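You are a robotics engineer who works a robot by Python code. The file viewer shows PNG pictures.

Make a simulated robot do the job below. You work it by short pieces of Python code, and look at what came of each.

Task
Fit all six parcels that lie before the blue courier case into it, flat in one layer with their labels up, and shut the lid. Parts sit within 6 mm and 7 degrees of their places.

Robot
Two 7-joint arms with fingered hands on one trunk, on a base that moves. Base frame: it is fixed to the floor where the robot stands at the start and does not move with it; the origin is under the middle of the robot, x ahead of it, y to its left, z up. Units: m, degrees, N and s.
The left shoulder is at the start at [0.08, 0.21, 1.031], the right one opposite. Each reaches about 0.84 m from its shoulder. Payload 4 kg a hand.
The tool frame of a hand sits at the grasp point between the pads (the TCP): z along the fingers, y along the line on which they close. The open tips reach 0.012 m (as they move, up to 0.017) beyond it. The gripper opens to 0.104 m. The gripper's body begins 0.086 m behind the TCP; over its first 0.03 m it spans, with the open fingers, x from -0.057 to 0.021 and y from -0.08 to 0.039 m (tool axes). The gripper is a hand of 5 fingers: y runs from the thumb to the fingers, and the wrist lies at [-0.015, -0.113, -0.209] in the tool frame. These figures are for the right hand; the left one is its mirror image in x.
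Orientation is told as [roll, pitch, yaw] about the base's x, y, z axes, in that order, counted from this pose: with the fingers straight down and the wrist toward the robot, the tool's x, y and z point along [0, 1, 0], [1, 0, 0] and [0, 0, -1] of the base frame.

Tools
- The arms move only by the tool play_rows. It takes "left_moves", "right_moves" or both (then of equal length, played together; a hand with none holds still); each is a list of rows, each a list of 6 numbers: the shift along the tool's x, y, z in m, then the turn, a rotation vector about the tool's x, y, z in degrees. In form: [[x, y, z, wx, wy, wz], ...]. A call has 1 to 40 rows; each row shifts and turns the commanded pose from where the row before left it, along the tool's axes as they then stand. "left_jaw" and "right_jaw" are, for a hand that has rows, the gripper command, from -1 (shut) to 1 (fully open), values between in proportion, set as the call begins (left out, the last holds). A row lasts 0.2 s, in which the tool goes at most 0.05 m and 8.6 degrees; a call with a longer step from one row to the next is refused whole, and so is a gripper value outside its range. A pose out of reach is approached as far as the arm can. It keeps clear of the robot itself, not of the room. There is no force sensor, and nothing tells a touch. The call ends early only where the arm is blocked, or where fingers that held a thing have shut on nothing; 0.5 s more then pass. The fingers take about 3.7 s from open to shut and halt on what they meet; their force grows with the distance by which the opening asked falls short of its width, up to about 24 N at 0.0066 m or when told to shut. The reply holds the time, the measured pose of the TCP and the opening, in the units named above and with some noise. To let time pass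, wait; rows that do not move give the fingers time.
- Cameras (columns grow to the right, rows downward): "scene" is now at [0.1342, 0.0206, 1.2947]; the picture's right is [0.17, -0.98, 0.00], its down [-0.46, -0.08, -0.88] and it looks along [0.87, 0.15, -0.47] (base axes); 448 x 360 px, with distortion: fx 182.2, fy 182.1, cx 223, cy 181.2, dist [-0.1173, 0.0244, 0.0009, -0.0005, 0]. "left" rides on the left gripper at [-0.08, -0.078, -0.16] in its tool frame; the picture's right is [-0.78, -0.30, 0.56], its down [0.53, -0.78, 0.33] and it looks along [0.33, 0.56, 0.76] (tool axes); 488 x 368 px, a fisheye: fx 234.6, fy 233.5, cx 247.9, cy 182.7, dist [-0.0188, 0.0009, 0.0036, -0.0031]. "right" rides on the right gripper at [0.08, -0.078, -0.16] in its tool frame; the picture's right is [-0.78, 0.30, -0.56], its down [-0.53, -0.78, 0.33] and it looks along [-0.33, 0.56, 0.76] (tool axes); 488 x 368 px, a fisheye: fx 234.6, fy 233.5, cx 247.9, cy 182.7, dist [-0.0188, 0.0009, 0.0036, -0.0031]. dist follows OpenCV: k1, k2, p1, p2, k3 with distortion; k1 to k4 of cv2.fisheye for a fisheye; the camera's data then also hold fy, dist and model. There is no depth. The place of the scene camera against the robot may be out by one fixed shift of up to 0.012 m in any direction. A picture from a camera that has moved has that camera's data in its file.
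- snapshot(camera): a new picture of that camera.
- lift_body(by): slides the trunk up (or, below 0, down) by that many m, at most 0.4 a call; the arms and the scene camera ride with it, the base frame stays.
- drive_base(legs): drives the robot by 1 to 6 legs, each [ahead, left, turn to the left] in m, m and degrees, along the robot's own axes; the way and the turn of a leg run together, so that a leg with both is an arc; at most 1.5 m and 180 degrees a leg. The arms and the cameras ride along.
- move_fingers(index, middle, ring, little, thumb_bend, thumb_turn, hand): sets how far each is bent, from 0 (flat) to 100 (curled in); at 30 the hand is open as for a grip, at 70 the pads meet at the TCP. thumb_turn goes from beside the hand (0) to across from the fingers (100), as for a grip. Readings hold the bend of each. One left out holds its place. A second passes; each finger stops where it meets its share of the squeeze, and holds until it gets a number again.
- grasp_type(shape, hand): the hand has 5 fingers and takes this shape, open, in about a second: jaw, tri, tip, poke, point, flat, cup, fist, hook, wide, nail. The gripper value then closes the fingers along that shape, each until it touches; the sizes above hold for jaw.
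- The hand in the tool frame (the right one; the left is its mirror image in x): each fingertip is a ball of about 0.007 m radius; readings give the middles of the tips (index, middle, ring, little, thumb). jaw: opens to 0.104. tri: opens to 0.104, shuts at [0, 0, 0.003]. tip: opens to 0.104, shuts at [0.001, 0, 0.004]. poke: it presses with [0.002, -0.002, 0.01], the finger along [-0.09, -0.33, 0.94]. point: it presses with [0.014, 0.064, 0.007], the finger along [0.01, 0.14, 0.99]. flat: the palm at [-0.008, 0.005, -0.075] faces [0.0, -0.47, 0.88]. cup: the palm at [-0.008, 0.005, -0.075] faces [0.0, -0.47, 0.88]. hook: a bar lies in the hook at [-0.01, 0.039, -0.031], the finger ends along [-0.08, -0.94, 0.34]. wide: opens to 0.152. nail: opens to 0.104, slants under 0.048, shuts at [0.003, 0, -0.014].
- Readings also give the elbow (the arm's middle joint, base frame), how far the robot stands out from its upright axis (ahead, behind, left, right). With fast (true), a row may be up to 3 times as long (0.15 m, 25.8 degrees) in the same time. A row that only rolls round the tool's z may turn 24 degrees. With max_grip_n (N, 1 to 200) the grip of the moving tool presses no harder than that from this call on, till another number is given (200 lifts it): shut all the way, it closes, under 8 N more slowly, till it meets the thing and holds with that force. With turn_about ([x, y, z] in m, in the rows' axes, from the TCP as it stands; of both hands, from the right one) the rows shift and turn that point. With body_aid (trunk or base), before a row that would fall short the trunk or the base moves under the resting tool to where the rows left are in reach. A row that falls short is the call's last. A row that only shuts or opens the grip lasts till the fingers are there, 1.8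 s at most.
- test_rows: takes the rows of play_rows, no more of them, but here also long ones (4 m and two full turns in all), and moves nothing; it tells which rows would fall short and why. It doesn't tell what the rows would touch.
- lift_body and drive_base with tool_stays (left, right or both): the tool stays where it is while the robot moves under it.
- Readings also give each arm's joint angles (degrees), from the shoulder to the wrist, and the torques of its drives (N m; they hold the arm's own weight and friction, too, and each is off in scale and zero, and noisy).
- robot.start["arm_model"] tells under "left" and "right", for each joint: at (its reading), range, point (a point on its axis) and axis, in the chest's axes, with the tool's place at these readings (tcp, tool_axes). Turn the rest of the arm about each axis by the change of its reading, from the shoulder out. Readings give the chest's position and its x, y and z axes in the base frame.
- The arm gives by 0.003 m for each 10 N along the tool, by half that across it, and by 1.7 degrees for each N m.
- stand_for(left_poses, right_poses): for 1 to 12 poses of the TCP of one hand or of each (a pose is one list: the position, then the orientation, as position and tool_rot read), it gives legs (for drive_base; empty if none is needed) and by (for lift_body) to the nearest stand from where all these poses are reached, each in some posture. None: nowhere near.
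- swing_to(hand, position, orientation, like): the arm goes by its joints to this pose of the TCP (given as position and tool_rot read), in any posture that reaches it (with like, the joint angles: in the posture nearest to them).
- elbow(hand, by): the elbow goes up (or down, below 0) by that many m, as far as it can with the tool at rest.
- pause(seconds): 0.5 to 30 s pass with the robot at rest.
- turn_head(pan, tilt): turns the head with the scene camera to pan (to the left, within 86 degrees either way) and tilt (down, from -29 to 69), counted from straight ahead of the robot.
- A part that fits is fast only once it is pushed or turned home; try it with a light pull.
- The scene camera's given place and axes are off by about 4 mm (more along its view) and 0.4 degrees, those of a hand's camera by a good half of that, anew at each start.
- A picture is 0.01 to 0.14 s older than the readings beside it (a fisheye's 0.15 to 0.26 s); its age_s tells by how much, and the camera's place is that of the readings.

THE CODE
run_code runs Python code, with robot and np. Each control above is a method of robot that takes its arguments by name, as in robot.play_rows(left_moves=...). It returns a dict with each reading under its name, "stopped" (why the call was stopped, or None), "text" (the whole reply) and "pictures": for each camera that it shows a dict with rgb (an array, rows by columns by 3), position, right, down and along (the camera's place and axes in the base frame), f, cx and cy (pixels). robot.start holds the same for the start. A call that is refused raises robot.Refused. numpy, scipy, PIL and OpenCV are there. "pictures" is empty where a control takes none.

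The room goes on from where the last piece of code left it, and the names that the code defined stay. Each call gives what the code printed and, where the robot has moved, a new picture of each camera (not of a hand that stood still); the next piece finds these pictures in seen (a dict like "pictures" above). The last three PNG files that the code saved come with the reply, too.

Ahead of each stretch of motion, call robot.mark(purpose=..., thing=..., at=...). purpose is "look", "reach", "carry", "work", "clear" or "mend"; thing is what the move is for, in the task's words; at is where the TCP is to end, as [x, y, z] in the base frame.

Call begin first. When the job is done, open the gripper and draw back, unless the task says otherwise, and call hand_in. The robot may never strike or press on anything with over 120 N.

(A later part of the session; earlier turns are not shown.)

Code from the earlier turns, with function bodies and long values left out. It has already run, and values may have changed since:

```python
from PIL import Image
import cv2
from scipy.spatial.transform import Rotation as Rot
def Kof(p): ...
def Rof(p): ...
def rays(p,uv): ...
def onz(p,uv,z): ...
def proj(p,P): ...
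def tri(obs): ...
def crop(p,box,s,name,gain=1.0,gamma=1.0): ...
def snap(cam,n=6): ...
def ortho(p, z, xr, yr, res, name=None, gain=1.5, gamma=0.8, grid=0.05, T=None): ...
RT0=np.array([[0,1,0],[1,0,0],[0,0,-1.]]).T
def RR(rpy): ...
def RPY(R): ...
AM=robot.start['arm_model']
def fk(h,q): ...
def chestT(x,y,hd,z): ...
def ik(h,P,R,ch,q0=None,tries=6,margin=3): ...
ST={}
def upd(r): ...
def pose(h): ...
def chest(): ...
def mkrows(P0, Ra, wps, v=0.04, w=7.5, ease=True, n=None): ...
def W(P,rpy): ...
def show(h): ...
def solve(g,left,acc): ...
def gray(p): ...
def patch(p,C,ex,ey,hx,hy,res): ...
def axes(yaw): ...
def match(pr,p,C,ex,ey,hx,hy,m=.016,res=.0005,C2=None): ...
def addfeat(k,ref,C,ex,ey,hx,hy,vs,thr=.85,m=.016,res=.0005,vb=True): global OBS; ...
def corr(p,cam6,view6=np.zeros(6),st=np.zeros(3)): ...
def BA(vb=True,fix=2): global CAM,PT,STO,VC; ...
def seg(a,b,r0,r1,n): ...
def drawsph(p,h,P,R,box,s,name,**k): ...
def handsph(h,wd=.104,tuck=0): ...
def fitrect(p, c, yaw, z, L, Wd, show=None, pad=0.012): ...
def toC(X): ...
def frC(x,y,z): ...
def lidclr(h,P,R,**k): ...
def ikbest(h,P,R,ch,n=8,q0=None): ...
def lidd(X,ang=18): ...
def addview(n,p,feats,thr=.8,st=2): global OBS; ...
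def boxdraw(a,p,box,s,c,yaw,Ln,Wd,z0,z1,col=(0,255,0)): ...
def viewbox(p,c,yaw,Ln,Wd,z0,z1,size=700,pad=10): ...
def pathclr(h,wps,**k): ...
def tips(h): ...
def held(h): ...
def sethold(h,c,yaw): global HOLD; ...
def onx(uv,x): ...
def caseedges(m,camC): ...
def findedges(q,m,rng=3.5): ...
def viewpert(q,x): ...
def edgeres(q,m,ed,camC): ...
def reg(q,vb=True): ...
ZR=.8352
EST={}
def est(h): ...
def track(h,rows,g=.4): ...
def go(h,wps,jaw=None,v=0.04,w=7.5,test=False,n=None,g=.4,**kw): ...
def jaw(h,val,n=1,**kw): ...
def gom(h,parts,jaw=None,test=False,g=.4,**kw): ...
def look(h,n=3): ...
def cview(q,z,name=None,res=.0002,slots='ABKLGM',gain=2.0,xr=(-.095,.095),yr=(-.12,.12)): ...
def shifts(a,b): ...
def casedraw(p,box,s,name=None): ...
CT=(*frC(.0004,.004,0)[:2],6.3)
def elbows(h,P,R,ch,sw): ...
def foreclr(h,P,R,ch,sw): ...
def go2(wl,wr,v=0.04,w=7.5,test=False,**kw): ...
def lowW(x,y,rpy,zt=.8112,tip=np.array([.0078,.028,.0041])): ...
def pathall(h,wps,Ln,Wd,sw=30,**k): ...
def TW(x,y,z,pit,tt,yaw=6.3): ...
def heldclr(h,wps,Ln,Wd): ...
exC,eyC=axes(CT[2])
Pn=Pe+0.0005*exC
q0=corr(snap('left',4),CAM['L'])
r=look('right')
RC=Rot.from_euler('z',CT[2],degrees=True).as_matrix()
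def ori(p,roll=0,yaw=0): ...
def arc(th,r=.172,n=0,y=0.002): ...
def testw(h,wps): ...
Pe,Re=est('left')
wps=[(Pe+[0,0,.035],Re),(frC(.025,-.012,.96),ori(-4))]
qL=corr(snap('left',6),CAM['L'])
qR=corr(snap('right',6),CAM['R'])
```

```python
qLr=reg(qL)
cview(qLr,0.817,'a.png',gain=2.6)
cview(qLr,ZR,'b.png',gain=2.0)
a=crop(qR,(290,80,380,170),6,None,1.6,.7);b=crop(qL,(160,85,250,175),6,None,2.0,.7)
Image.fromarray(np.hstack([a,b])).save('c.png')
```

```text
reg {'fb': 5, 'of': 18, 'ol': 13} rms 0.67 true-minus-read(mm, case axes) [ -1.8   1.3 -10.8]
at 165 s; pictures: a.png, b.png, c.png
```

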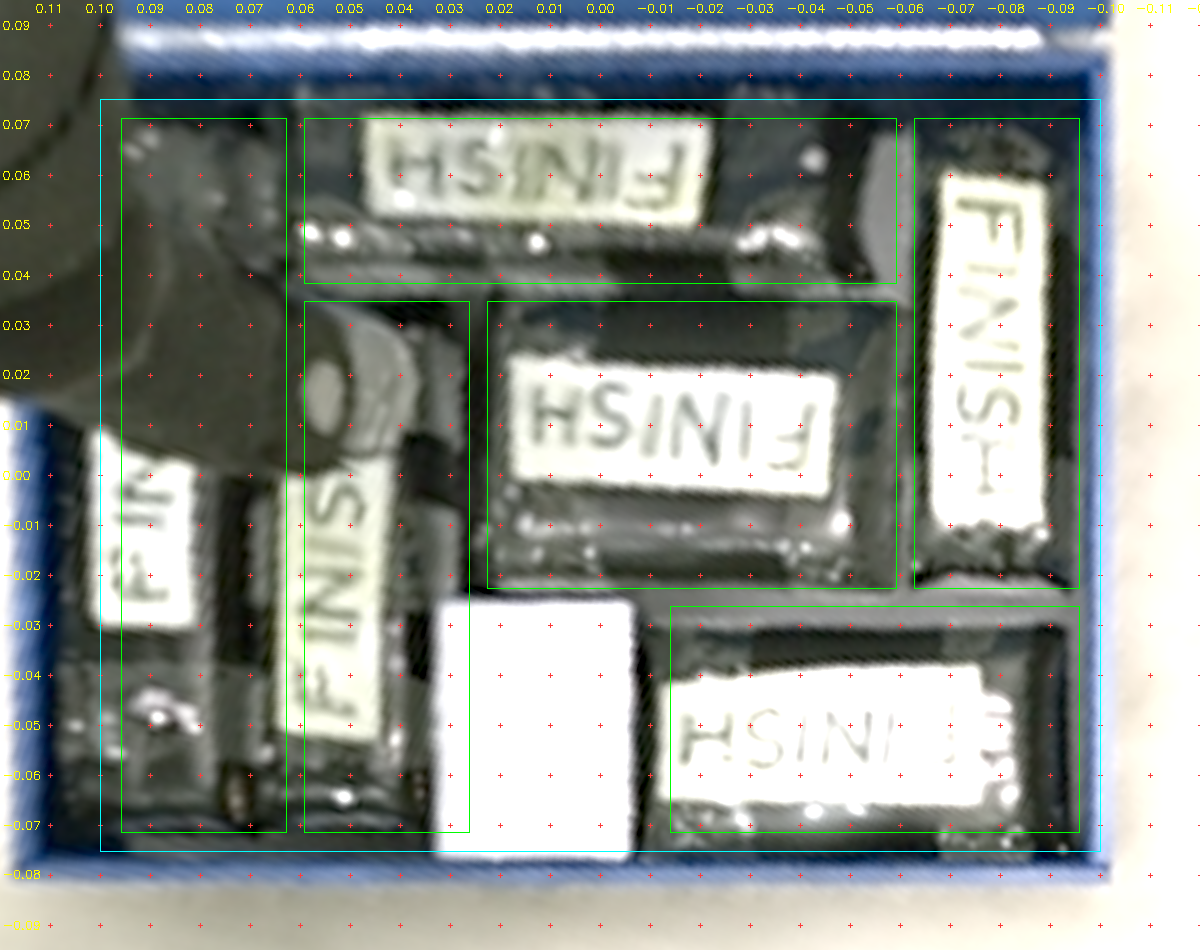

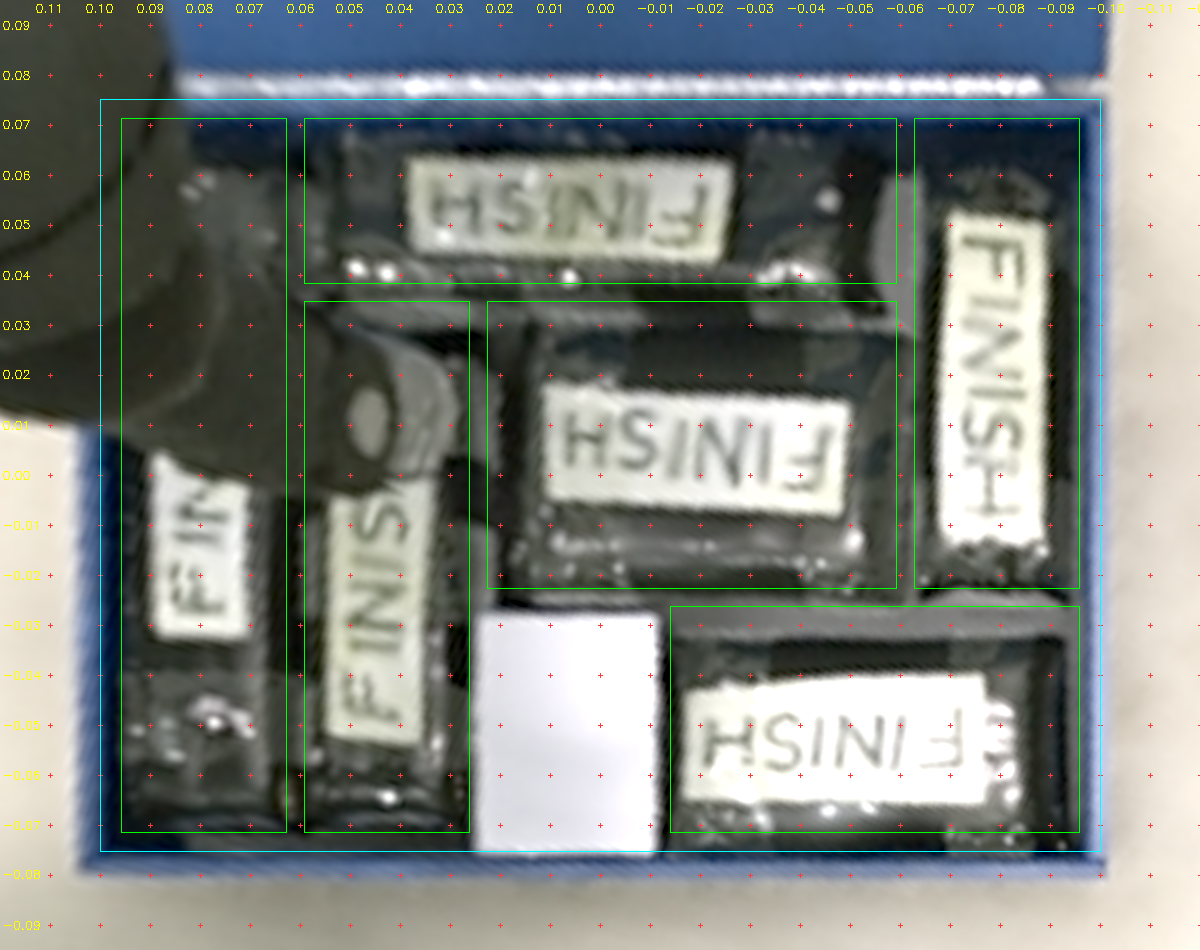

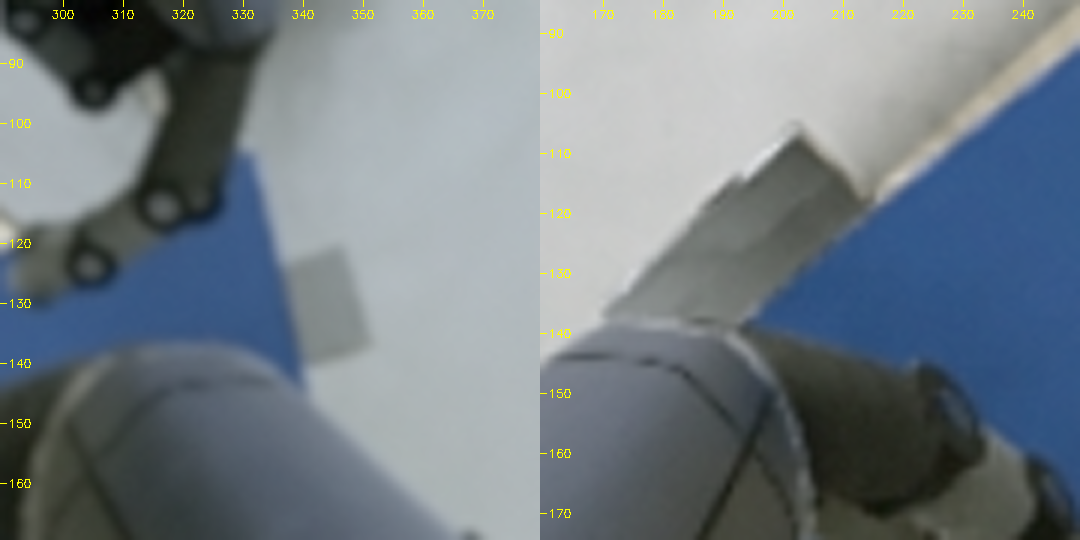

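```python
def lidpts(th,H=(.082,.836),L=.16,Lt=.182,n=0):
    t=np.radians(th);f=lambda r,y:frC(H[0]-r*np.cos(t)+n*np.sin(t),y,H[1]+r*np.sin(t)+n*np.cos(t))
    return np.array([f(0,.1046),f(L,.1046),f(L,.03),f(Lt,.03),f(Lt,-.028),f(L,-.028),f(L,-.1046),f(0,-.1046),f(0,.1046)])
def liddraw(p,box,s,th,name=None,gain=1.8,**k):
    a=crop(p,box,s,None,gain,.65);X=lidpts(th,**k)
    X=np.vstack([np.linspace(X[i],X[i+1],12) for i in range(len(X)-1)])
    uv=(proj(p,X)-box[:2]+.5)*s
    cv2.polylines(a,[uv.round().astype(np.int32)],False,(255,80,0),1)
    if name:Image.fromarray(a).save(name)
    return a
liddraw(qR,np.array([230,80,370,220]),6,108,'a.png')
liddraw(qL,np.array([150,55,370,255]),5,108,'b.png')
liddraw(q0,np.array([40,0,320,230]),4,108,'c.png')
c,C=chest()
for back in (.16,.2,.24):
    ch=(c-back*C[:,0],C)
    print(back)
    qq=ST['left_joint angles']
    for th,p in((108,-5),(70,-18),(35,-30),(0,-40)):
        o=ikbest('left',arc(th,.165),ori(p),ch,n=3,q0=qq);print('  ',th,o[:2])
    print('  R',ikbest('right',*pose('right'),ch,n=1,q0=ST['right_joint angles']))
print(AM['left']['range'],ST['right_joint angles'])
```

```text
0.16
   108 [(np.float64(0.03), array([ 14.,  71., -80.,  65.,  37., -61.,  51.]), array([ 0.35,  0.29, -0.1 ])), (np.float64(0.25), array([  12.,   90., -110.,   65., -121.,   47., -114.]), array([0.37, 0.29, 0.01]))]
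   70 [(np.float64(0.09), array([  29.,   73., -103.,  100.,   15.,  -67.,   85.]), array([ 0.32,  0.36, -0.08])), (np.float64(0.58), array([  24.,   85., -113.,  100., -160.,   63.,  -81.]), array([ 0.34,  0.35, -0.02]))]
   35 [(np.float64(0.17), array([  62.,   28., -118.,  107.,  -36.,  -58.,   71.]), array([ 0.13,  0.35, -0.26])), (np.float64(0.22), array([  40.,   53., -122.,  107.,  -26.,  -73.,   98.]), array([ 0.26,  0.38, -0.17]))]
   0 [(np.float64(0.41), array([  55.,   33., -138.,   88.,  -62.,  -66.,  113.]), array([ 0.17,  0.36, -0.24]))]
  R [(np.float64(0.09), array([ 49.,  53., -66.,  69.,  92., -81., -75.]), array([ 0.22, -0.4 , -0.19]))]
0.2
   108 [(np.float64(0.02), array([  8.,  72., -75.,  52.,  39., -57.,  43.]), array([ 0.36,  0.27, -0.1 ])), (np.float64(0.24), array([   8.,   85., -102.,   52., -120.,   46., -127.]), array([ 0.37,  0.27, -0.02]))]
   70 [(np.float64(0.05), array([ 27.,  67., -95.,  91.,  15., -63.,  74.]), array([ 0.32,  0.35, -0.11])), (np.float64(0.52), array([  23.,   84., -111.,   91., -158.,   57.,  -87.]), array([ 0.35,  0.34, -0.02]))]
   35 [(np.float64(0.07), array([  57.,   19., -101.,  101.,  -33.,  -49.,   58.]), array([ 0.12,  0.31, -0.28])), (np.float64(0.12), array([  43.,   45., -111.,  101.,  -26.,  -63.,   86.]), array([ 0.22,  0.37, -0.21]))]
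   0 [(np.float64(0.27), array([  57.,   29., -128.,   83.,  -66.,  -55.,  110.]), array([ 0.15,  0.35, -0.26]))]
  R [(np.float64(0.09), array([ 40.,  56., -59.,  56.,  91., -83., -80.]), array([ 0.25, -0.38, -0.18]))]
0.24
   108 [(np.float64(0.03), array([  0.,  74., -69.,  35.,  42., -51.,  33.]), array([ 0.36,  0.23, -0.09])), (np.float64(0.27), array([   1.,   83., -100.,   35., -112.,   43., -140.]), array([ 0.38,  0.23, -0.03]))]
   70 [(np.float64(0.02), array([ 22.,  55., -76.,  82.,  11., -60.,  56.]), array([ 0.3 ,  0.32, -0.17])), (np.float64(0.47), array([  21.,   83., -109.,   82., -155.,   51.,  -92.]), array([ 0.35,  0.33, -0.03]))]
   35 [(np.float64(0.04), array([ 42.,  29., -91.,  95., -27., -50.,  64.]), array([ 0.17,  0.32, -0.26]))]
   0 [(np.float64(0.17), array([  47.,   32., -117.,   78.,  -62.,  -52.,  111.]), array([ 0.18,  0.34, -0.25]))]
  R [(np.float64(0.12), array([ 27.,  57., -37.,  41.,  77., -89., -86.]), array([ 0.29, -0.33, -0.18]))]
[[-107.0, 107.0], [-66.0, 124.0], [-147.0, 147.0], [2.0, 147.0], [-164.0, 164.0], [-115.0, 115.0], [-172.0, 172.0]] [61.6, 14.9, -41.2, 105.1, 63.1, -113.6, -76.3]
at 165 s; pictures: a.png, b.png, c.png
```

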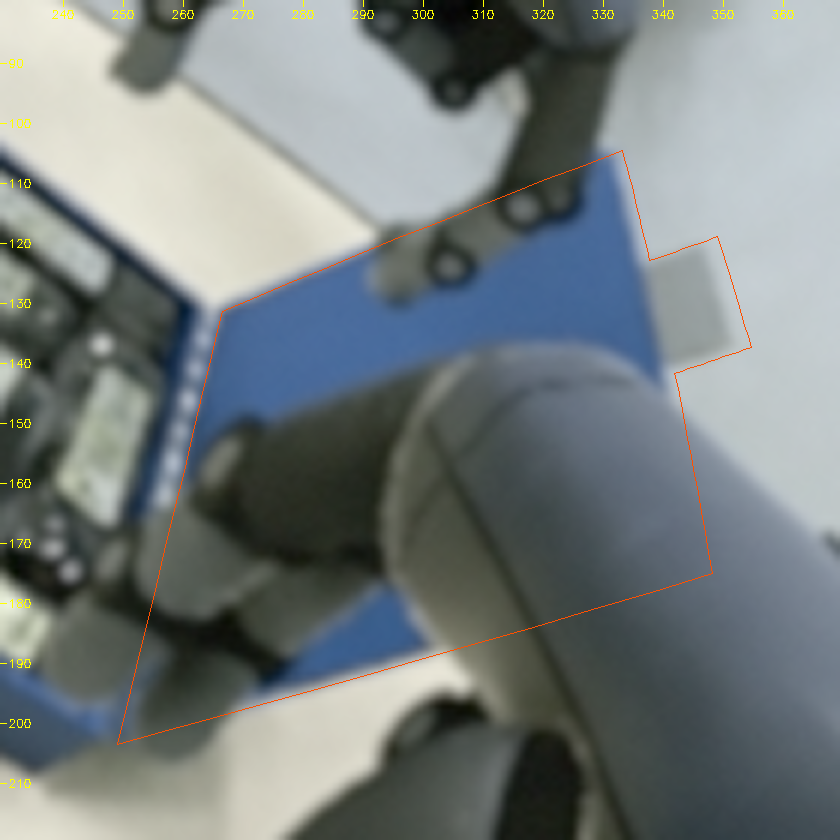

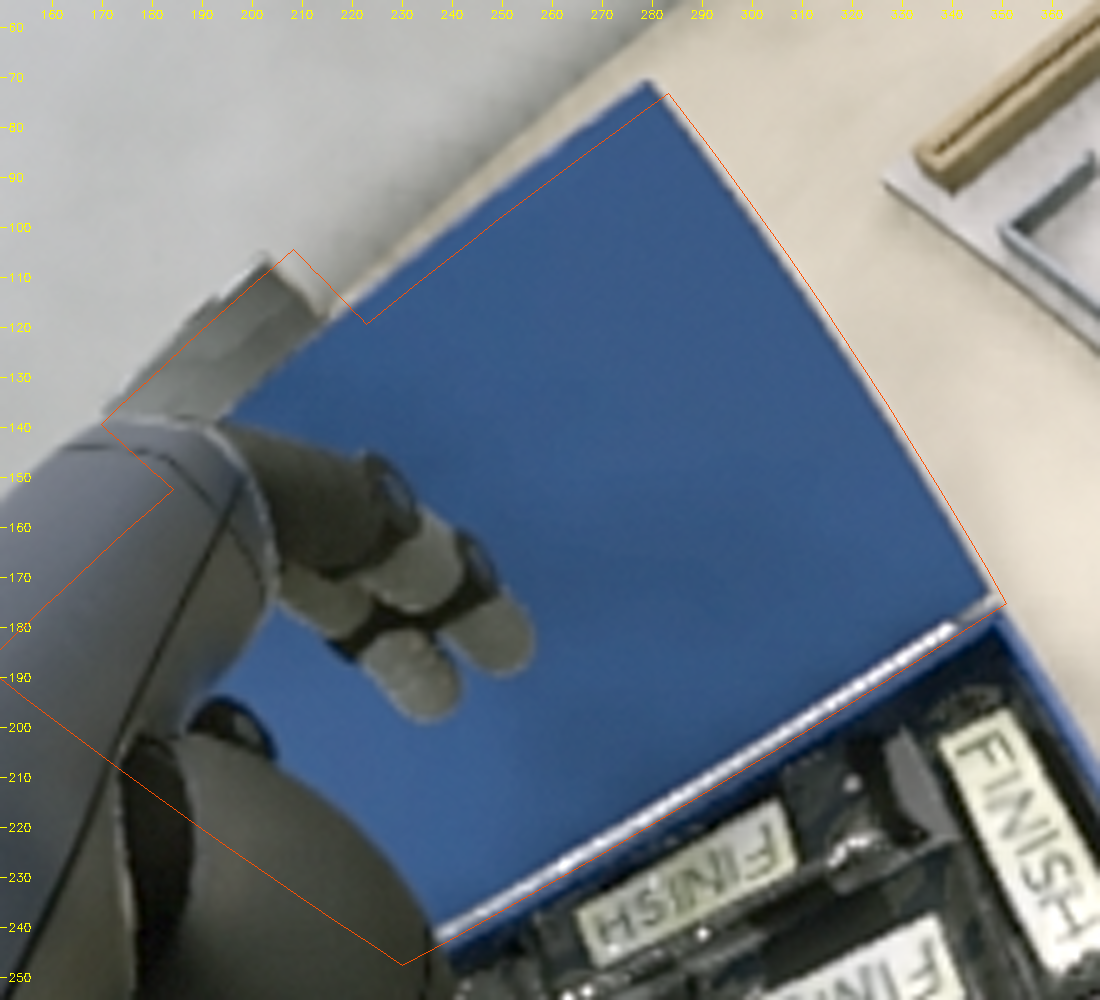

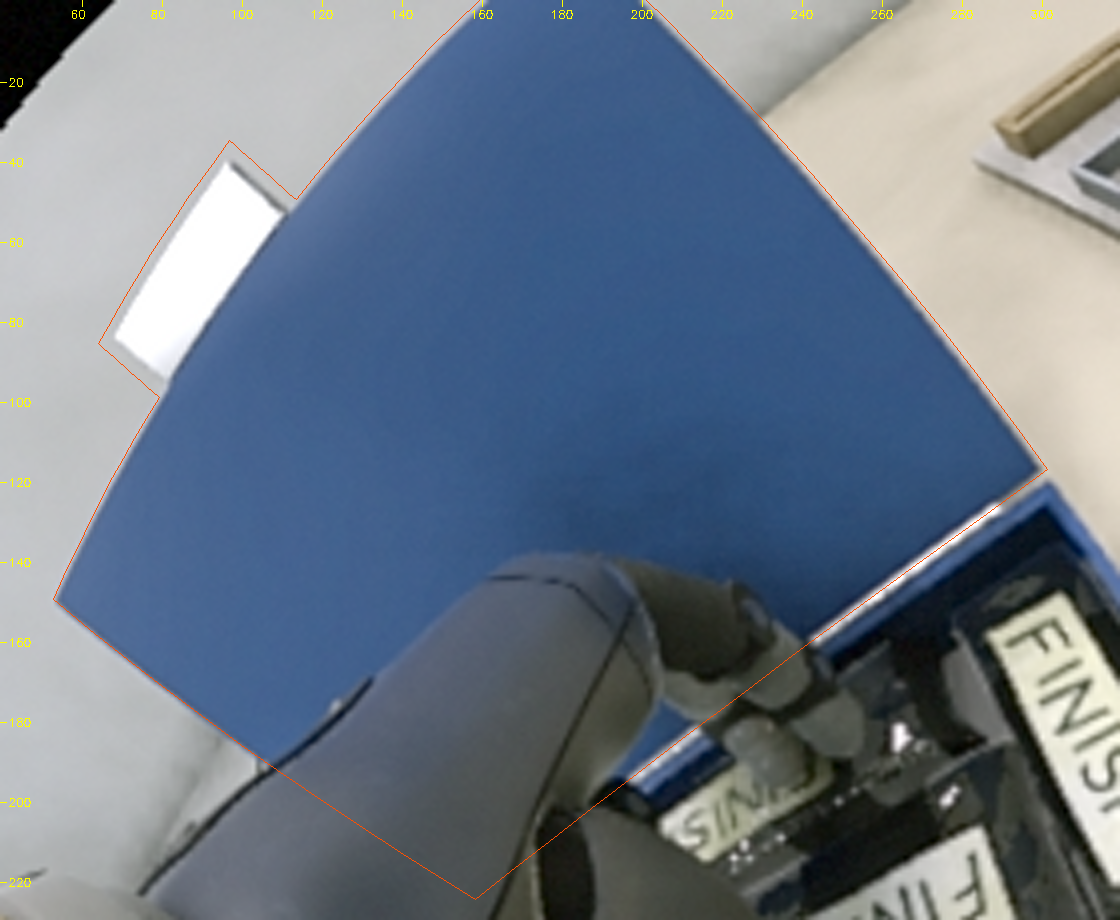

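```python
robot.mark(purpose='reach',thing='lid of the blue courier case',at=[float(x) for x in arc(108,.16)])
r=upd(robot.drive_base(legs=[[-0.2,0,0]],tool_stays='both'));EST.clear()
print(r['stopped'],ST['robot x, y, heading'],ST['chest position']);show('left');show('right')
qL=corr(snap('left',6),CAM['L']);qR=corr(snap('right',6),CAM['R']);qS=corr(snap('scene',6),CAM['S'])
liddraw(qR,np.array([230,80,370,220]),6,108,'a.png',Lt=.178)
liddraw(qL,np.array([150,55,370,255]),5,108,'b.png',Lt=.178)
cview(qL,ZR,'c.png')
reg(qL);reg(qR);
```

```text
None [0.2125, 0.2926, 13.0] [0.2166, 0.2948, 1.2798]
left stopped: None [0.7853, 0.4482, 0.9587] [0.0, -4.0, 6.2] w 0.0663 q [18.4, 80.3, -103.2, 80.8, 41.3, -58.1, 74.4] bend [44.0, 44.0, 95.0, 96.0, 45.0, 99.0] tq [-0.61, 13.31, 5.9, 0.48, -0.79, 0.29, -0.09]
right stopped: None [0.7993, 0.2331, 0.9483] [0.0, -10.3, 96.0] w 0.048 q [33.3, 49.5, -37.2, 57.0, 74.7, -92.4, -80.5] bend [51.0, 51.0, 95.0, 96.0, 51.0, 100.0] tq [0.64, 18.46, 1.89, 4.96, 1.08, 0.18, -0.1]
reg {'fb': 2, 'of': 13, 'ol': 13} rms 0.41 true-minus-read(mm, case axes) [-0.6  0.3 -1.4]
reg {'fb': 8, 'ir': 16, 'of': 16, 'ol': 18} rms 0.31 true-minus-read(mm, case axes) [-0.5  6.5 -4.1]
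at 170 s; pictures: scene, a.png, b.png, c.png
```

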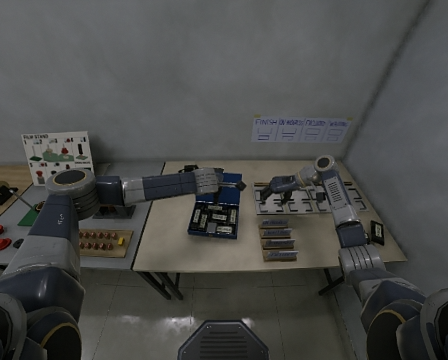

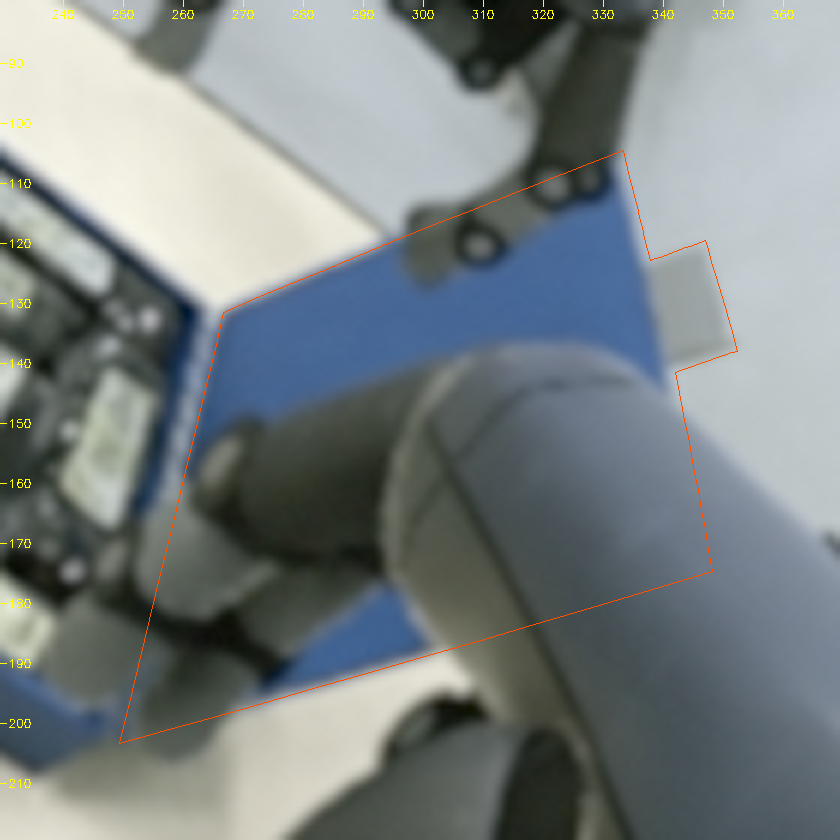

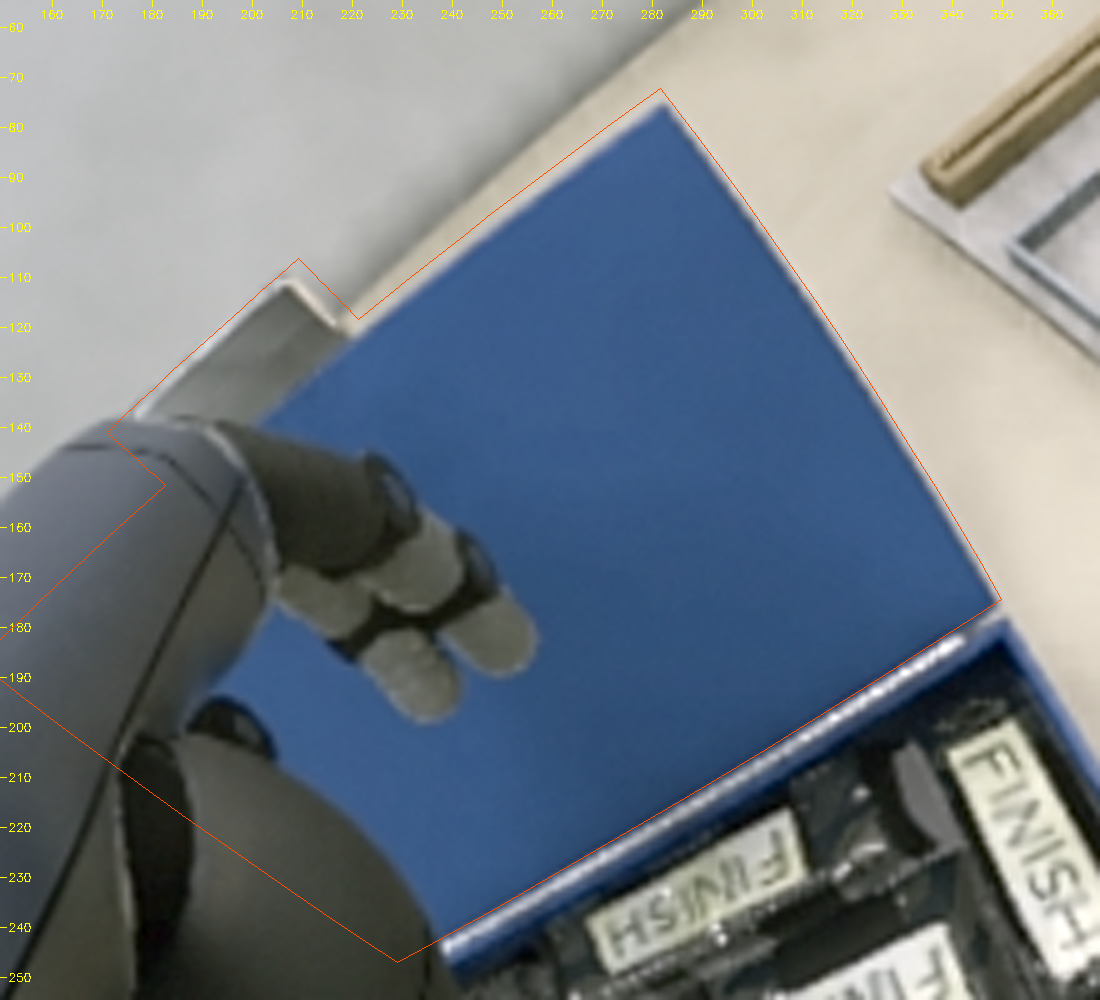

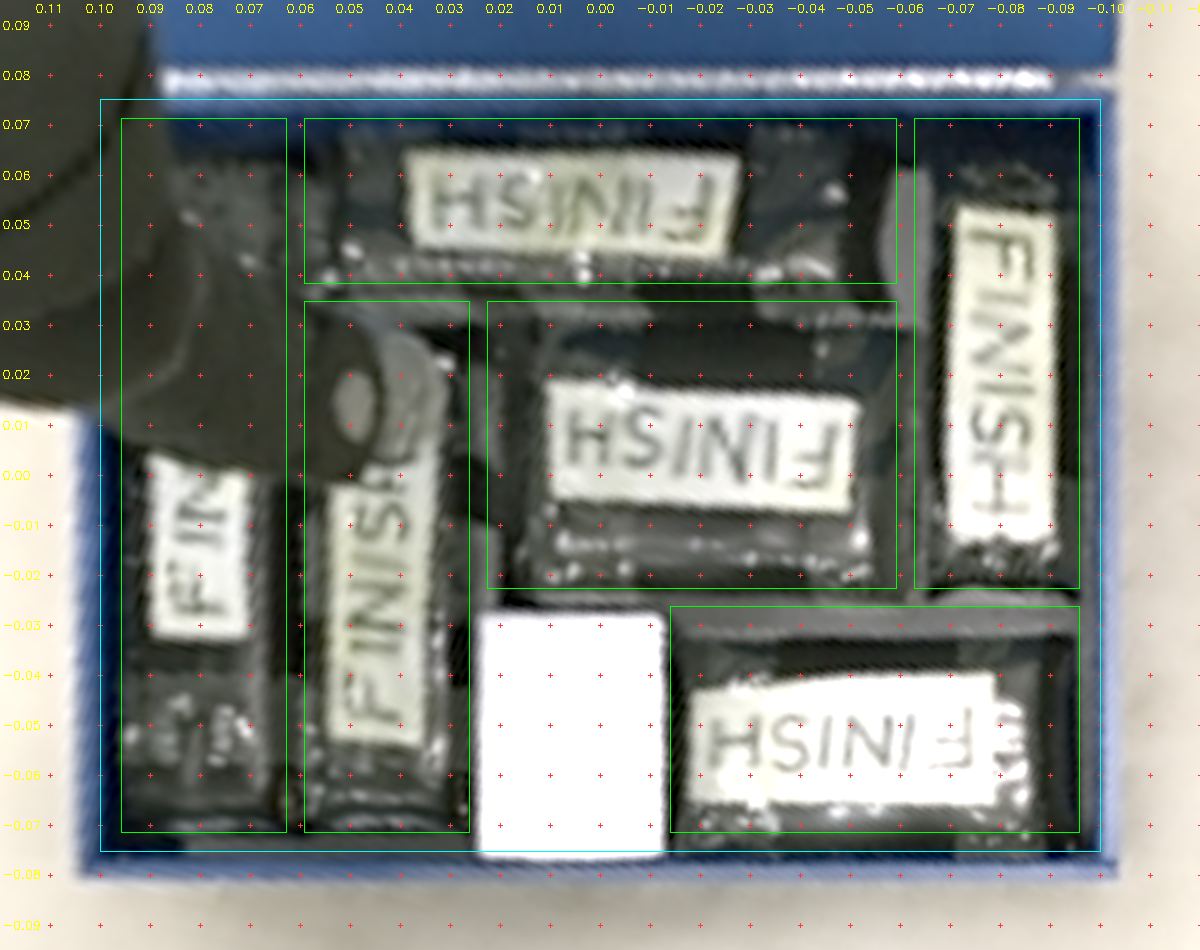

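```python
HG=np.array([.0815,.836]);LT=.178
def hinge(th,r,n=0,y=.005):
    t=np.radians(th);return frC(HG[0]-r*np.cos(t)+n*np.sin(t),y,HG[1]+r*np.sin(t)+n*np.cos(t))
TH=np.array([0,-.025,.003]);FI=np.array([.002,.024,.004])
def cage(th,dr=0):
    p=-5-35*(1-th/108);R=ori(p);de=np.radians(p-(th-90));w=FI[1]-TH[1]
    rt=np.interp(th,[0,20,45,74,90,108],[.176,.174,.170,.163,.156,.147])+dr
    mid=hinge(th,rt-w/2*np.sin(de),.0025)
    return mid-R@((TH+FI)/2*[0,1,1]),R
def allowed(P,R,wd=.034):
    S=handsph('left',wd=wd,tuck=2);c=toC(S[:,:3]@R.T+P)-[HG[0],0,HG[1]];ok=[]
    for th in np.arange(-12,125,.5):
        t=np.radians(th);q=np.c_[c[:,0]*np.sin(t)+c[:,2]*np.cos(t),c[:,1],-c[:,0]*np.cos(t)+c[:,2]*np.sin(t)]
        bx=lambda lo,hi:np.linalg.norm(np.maximum(0,np.maximum(np.array(lo)-q,q-np.array(hi))),axis=1)
        d=np.minimum(bx([0,-.105,0],[.005,.105,.16]),bx([0,-.025,0],[.005,.027,LT]))-S[:,3]
        if d.min()>0: ok.append(th)
    ok=np.array(ok);sp=np.split(ok,np.where(np.diff(ok)>.6)[0]+1);return [(s[0],s[-1]) for s in sp if len(s)]
for th in(108,90,74,60,45,30,20,10,0):
    print(th,[[(float(a),float(b)) for a,b in allowed(*cage(th,dr)) if abs((a+b)/2-th)<8] for dr in(-.004,0,.004)],toC(cage(th)[0]).round(4))
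P0,R0=cage(108)
dl=hinge(108,1)-hinge(108,0)
app=[(frC(.04,-.004,1.015),R0),(frC(.085,.003,1.04),R0),(P0+dl*.045-.006*exC,R0)]
allw=app+[cage(t) for t in np.arange(108,-1,-12)]
print(testw('left',allw));print(pathclr('left',app,wd=.066,tuck=2),pathclr('left',app+[(P0,R0)],wd=.034,tuck=2))
```

```text
108 [[(111.5, 112.5)], [(107.5, 112.5)], [(103.5, 112.0)]] [[0.1325 0.005  0.9877]]
90 [[(85.0, 86.5), (91.0, 95.0)], [(85.5, 95.0)], [(85.5, 94.5)]] [[0.0838 0.005  1.0001]]
74 [[(69.5, 79.0)], [(69.5, 79.0)], [(69.5, 79.0)]] [[0.0385 0.005  0.9969]]
60 [[(56.5, 64.0)], [(56.5, 65.0)], [(56.0, 65.0)]] [[0.0017 0.005  0.9813]]
45 [[(42.5, 45.5)], [(42.5, 49.5)], [(41.0, 49.5)]] [[-0.0322  0.005   0.9555]]
30 [[(28.5, 31.5)], [(28.0, 32.5)], [(27.0, 34.0)]] [[-0.0574  0.005   0.9216]]
20 [[(19.5, 22.5)], [(19.0, 22.5)], [(17.5, 23.5)]] [[-0.069   0.005   0.8961]]
10 [[(10.5, 13.0)], [(10.0, 13.0)], [(8.0, 13.0)]] [[-0.0756  0.005   0.869 ]]
0 [[(1.5, 2.0)], [(0.5, 2.0)], [(-1.5, 2.0)]] [[-0.0776  0.005   0.8415]]
every row is in reach
(23, [0.011, 0.04, 0.004]) (-2, [0.028, 0.0, -0.022])
at 170 s; pictures: scene
```

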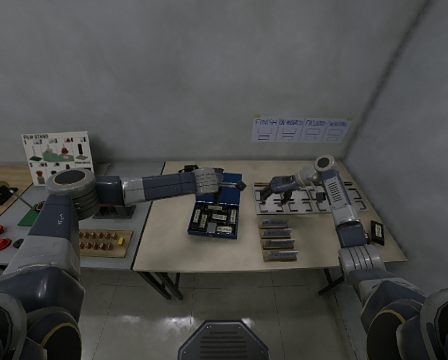

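```python
def cage(th,dr=0):
    p=-5-35*(1-th/108);R=ori(p);de=np.radians(p-(th-90));w=FI[1]-TH[1]
    rt=np.interp(th,[0,20,45,74,90,108],[.177,.175,.172,.165,.158,.1495])+dr
    mid=hinge(th,rt-w/2*np.sin(de),.0025)
    return mid-R@((TH+FI)/2*[0,1,1]),R
P0,R0=cage(107)
robot.mark(purpose='reach',thing='lid of the blue courier case',at=[float(x) for x in P0])
gom('left',[(app,.035,5),([(P0,R0)],.015,5)],jaw=2*.035/.104-1)
print(ST['left_fingertips']);print(toC(tips('left')))
import time;time.sleep(.5)
qL=corr(snap('left',4),CAM['L']);qR=corr(snap('right',4),CAM['R'])
liddraw(qR,np.array([270,40,410,180]),6,108,'a.png',Lt=.178)
liddraw(qL,np.array([150,100,400,360]),4,108,'b.png',Lt=.178)
```

```text
left stopped: None [0.888, 0.4785, 0.9936] [0.3, -5.1, 6.1] w 0.032 q [10.0, 83.2, -97.5, 54.5, 55.6, -49.6, 52.9] bend [56.0, 56.0, 95.0, 96.0, 58.0, 100.0] tq [-0.54, 16.59, 5.43, -0.28, -0.58, 0.53, -0.07]
  read-cmd mm [-0.2  0.1  2.5]
[[-0.0082, 0.0245, 0.0039], [0.0089, 0.0247, 0.0042], [0.0246, -0.0062, -0.0565], [0.0359, -0.009, -0.0615], [0.0004, -0.0248, 0.0034]]
[[ 0.1551 -0.0032  0.9919]
 [ 0.1554  0.0139  0.9917]
 [ 0.1193  0.0295  1.0495]
 [ 0.1161  0.0407  1.0542]
 [ 0.106   0.0056  0.988 ]]
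at 173 s; pictures: scene, left, a.png, b.png
```

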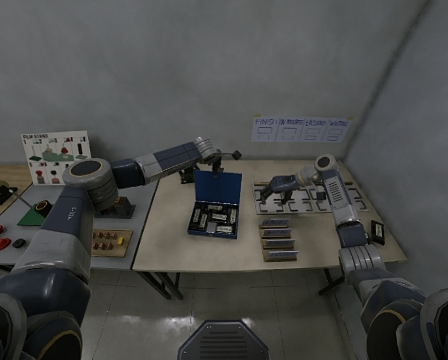

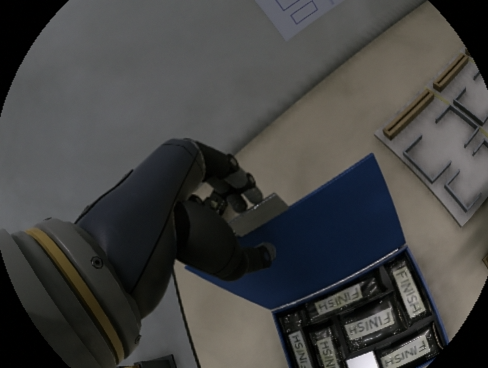

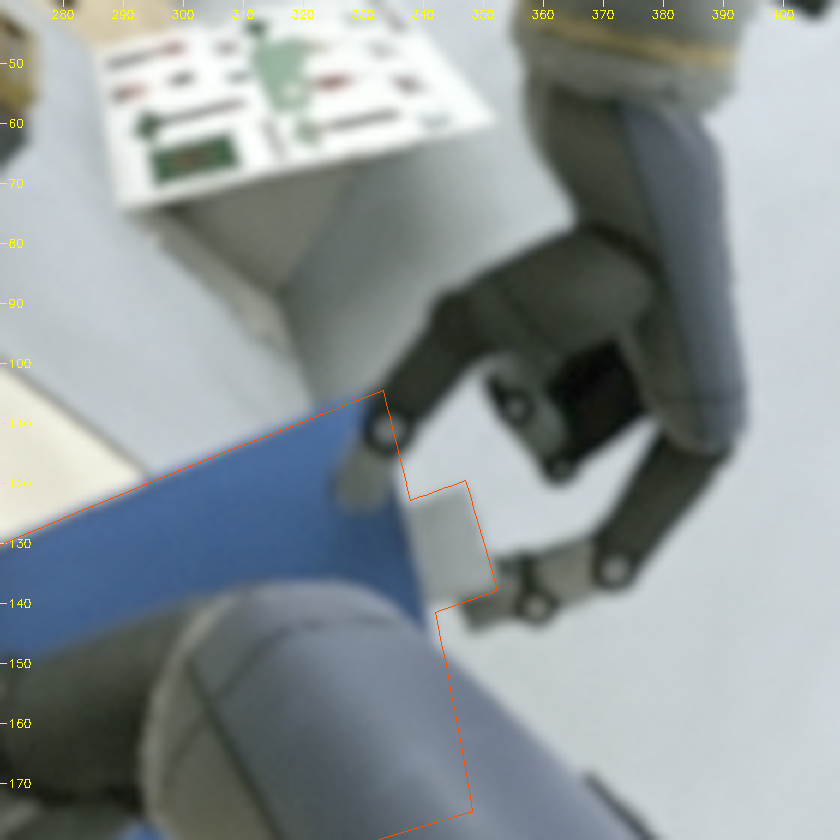

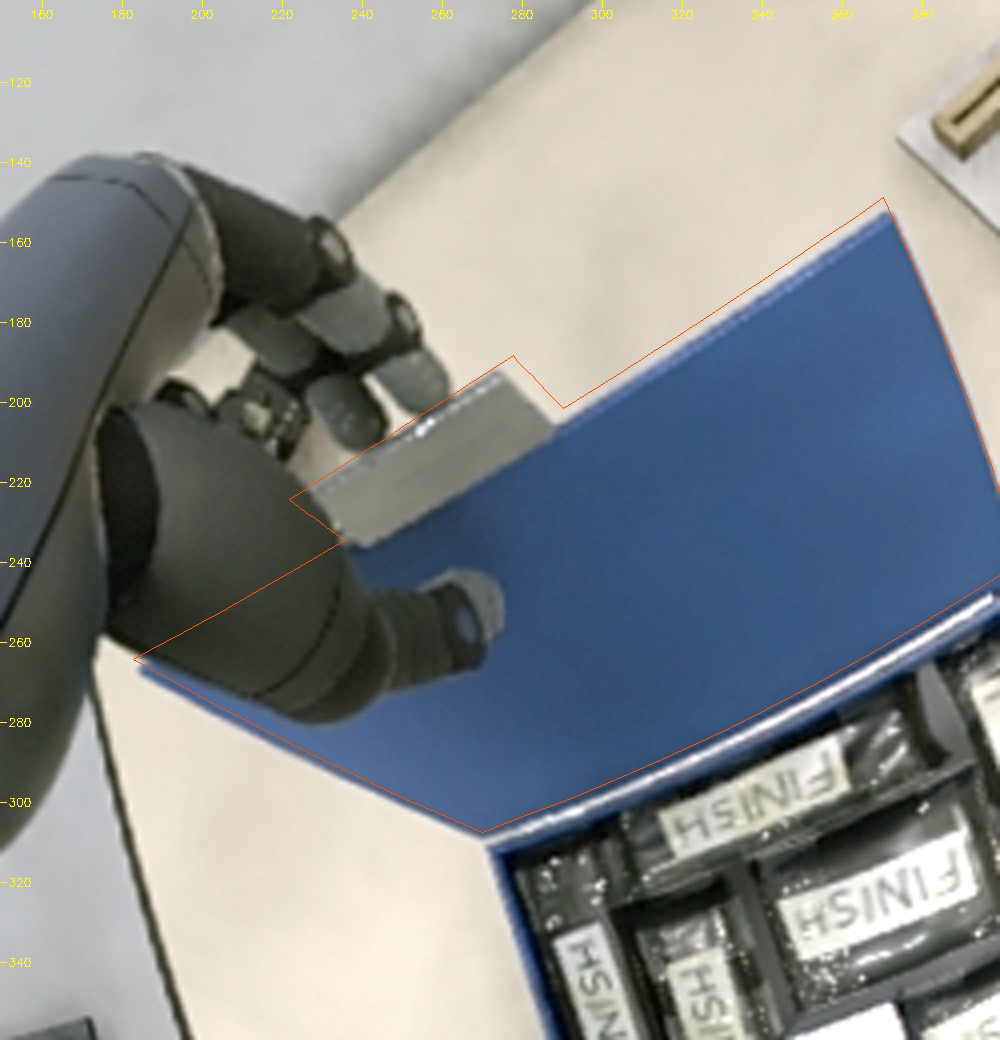

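```python
def side(p,y,xr,zr,res=.0003,name=None,gain=1.8,th=None):
    xs=np.arange(xr[0],xr[1],res);zs=np.arange(zr[1],zr[0],-res);X,Z=np.meshgrid(xs,zs)
    Pw=np.c_[X.ravel(),np.full(X.size,y),Z.ravel()]@RC.T+[CT[0],CT[1],0]
    uv=proj(p,Pw).astype(np.float32).reshape(len(zs),len(xs),2)
    a=cv2.remap(p['rgb'].astype(np.float32),uv[...,0],uv[...,1],cv2.INTER_CUBIC)/255
    a=(np.clip(a*gain,0,1)**.65*255).astype(np.uint8).copy()
    f=lambda x,z:(int(round((x-xr[0])/res)),int(round((zr[1]-z)/res)))
    for x in np.arange(np.ceil(xr[0]/.02),xr[1]/.02)*.02:
        cv2.putText(a,f'{x:.2f}',(f(x,0)[0]-14,12),0,.4,(255,255,0),1)
        for z in np.arange(np.ceil(zr[0]/.02),zr[1]/.02)*.02:
            cv2.drawMarker(a,f(x,z),(255,60,60),0,5,1);cv2.putText(a,f'{z:.2f}',(2,f(0,z)[1]+4),0,.4,(255,255,0),1)
    for c in toC(tips('left'))[[0,4]]:cv2.circle(a,f(c[0],c[2]),int(.007/res),(0,255,0),1)
    if th is not None:
        c=toC(np.array([hinge(th,0),hinge(th,LT)]));cv2.line(a,f(c[0,0],c[0,2]),f(c[1,0],c[1,2]),(255,80,0),1)
    if name:Image.fromarray(a).save(name)
    return a
side(qR,0.005,(.02,.22),(.93,1.12),.00022,'a.png',th=108);
```

```text
at 173 s; pictures: a.png
```

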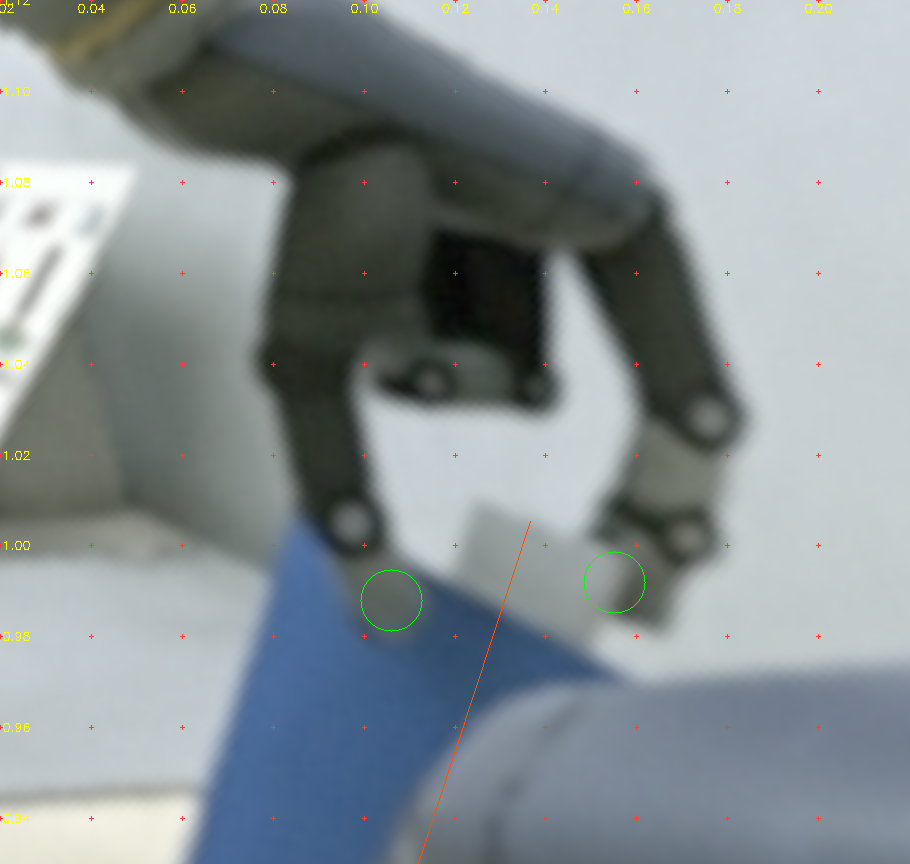

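```python
def cage(th,dr=0):
    p=-5-35*(1-th/108);R=ori(p);de=np.radians(p-(th-90));w=FI[1]-TH[1]
    rt=np.interp(th,[0,20,45,74,90,108],[.174,.172,.168,.162,.156,.1485])+dr
    mid=hinge(th,rt-w/2*np.sin(de),.0025)
    return mid-R@((TH+FI)/2*[0,1,1]),R
def play(h,wps,g=.3,**kw):
    P,R=est(h);rows=[]
    for p,r in wps:
        rows.append([float(x) for x in np.r_[R.T@(p-P),np.degrees(Rot.from_matrix(R.T@r).as_rotvec())]]);P,R=p,r
    r=upd(robot.play_rows(**{h+'_moves':rows},**kw));show(h);track(h,rows,g);return r
ths=[105,102.5,100,97,94,90.5,87,83,79,74.5,70,65,60,55,50,45,40,35,30.5,27,25]
robot.mark(purpose='work',thing='lid of the blue courier case',at=[float(x) for x in cage(0)[0]])
play('left',[cage(t) for t in ths])
print(ST['left_fingertips']);print(toC(tips('left')))
time.sleep(.5)
qL=corr(snap('left',4),CAM['L']);qR=corr(snap('right',4),CAM['R'])
side(qR,0.005,(-.17,.1),(.79,1.0),.00027,'a.png',th=25);
liddraw(qL,np.array([150,60,440,360]),3,23,'b.png',Lt=.178);casedraw(qR,(140,70,300,220),5,'c.png');
```

```text
left stopped: None [0.6953, 0.4581, 0.9091] [0.1, -32.2, 6.4] w 0.0351 q [33.5, 59.0, -125.5, 99.6, -25.1, -71.6, 109.3] bend [56.0, 57.0, 95.0, 96.0, 56.0, 100.0] tq [-1.35, 10.16, 5.13, 3.54, -1.09, -0.28, -0.1]
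  read-cmd mm [-1.6  0.8  0.9]
[[-0.0082, 0.0245, 0.0039], [0.0086, 0.0238, 0.004], [0.0246, -0.0062, -0.0565], [0.0359, -0.009, -0.0615], [0.0019, -0.0262, 0.003]]
[[-0.0405 -0.0022  0.9188]
 [-0.0411  0.0146  0.9184]
 [-0.0988  0.0304  0.9536]
 [-0.1039  0.0417  0.9564]
 [-0.0839  0.0078  0.8926]]
at 177 s; pictures: scene, left, a.png, b.png, c.png
```

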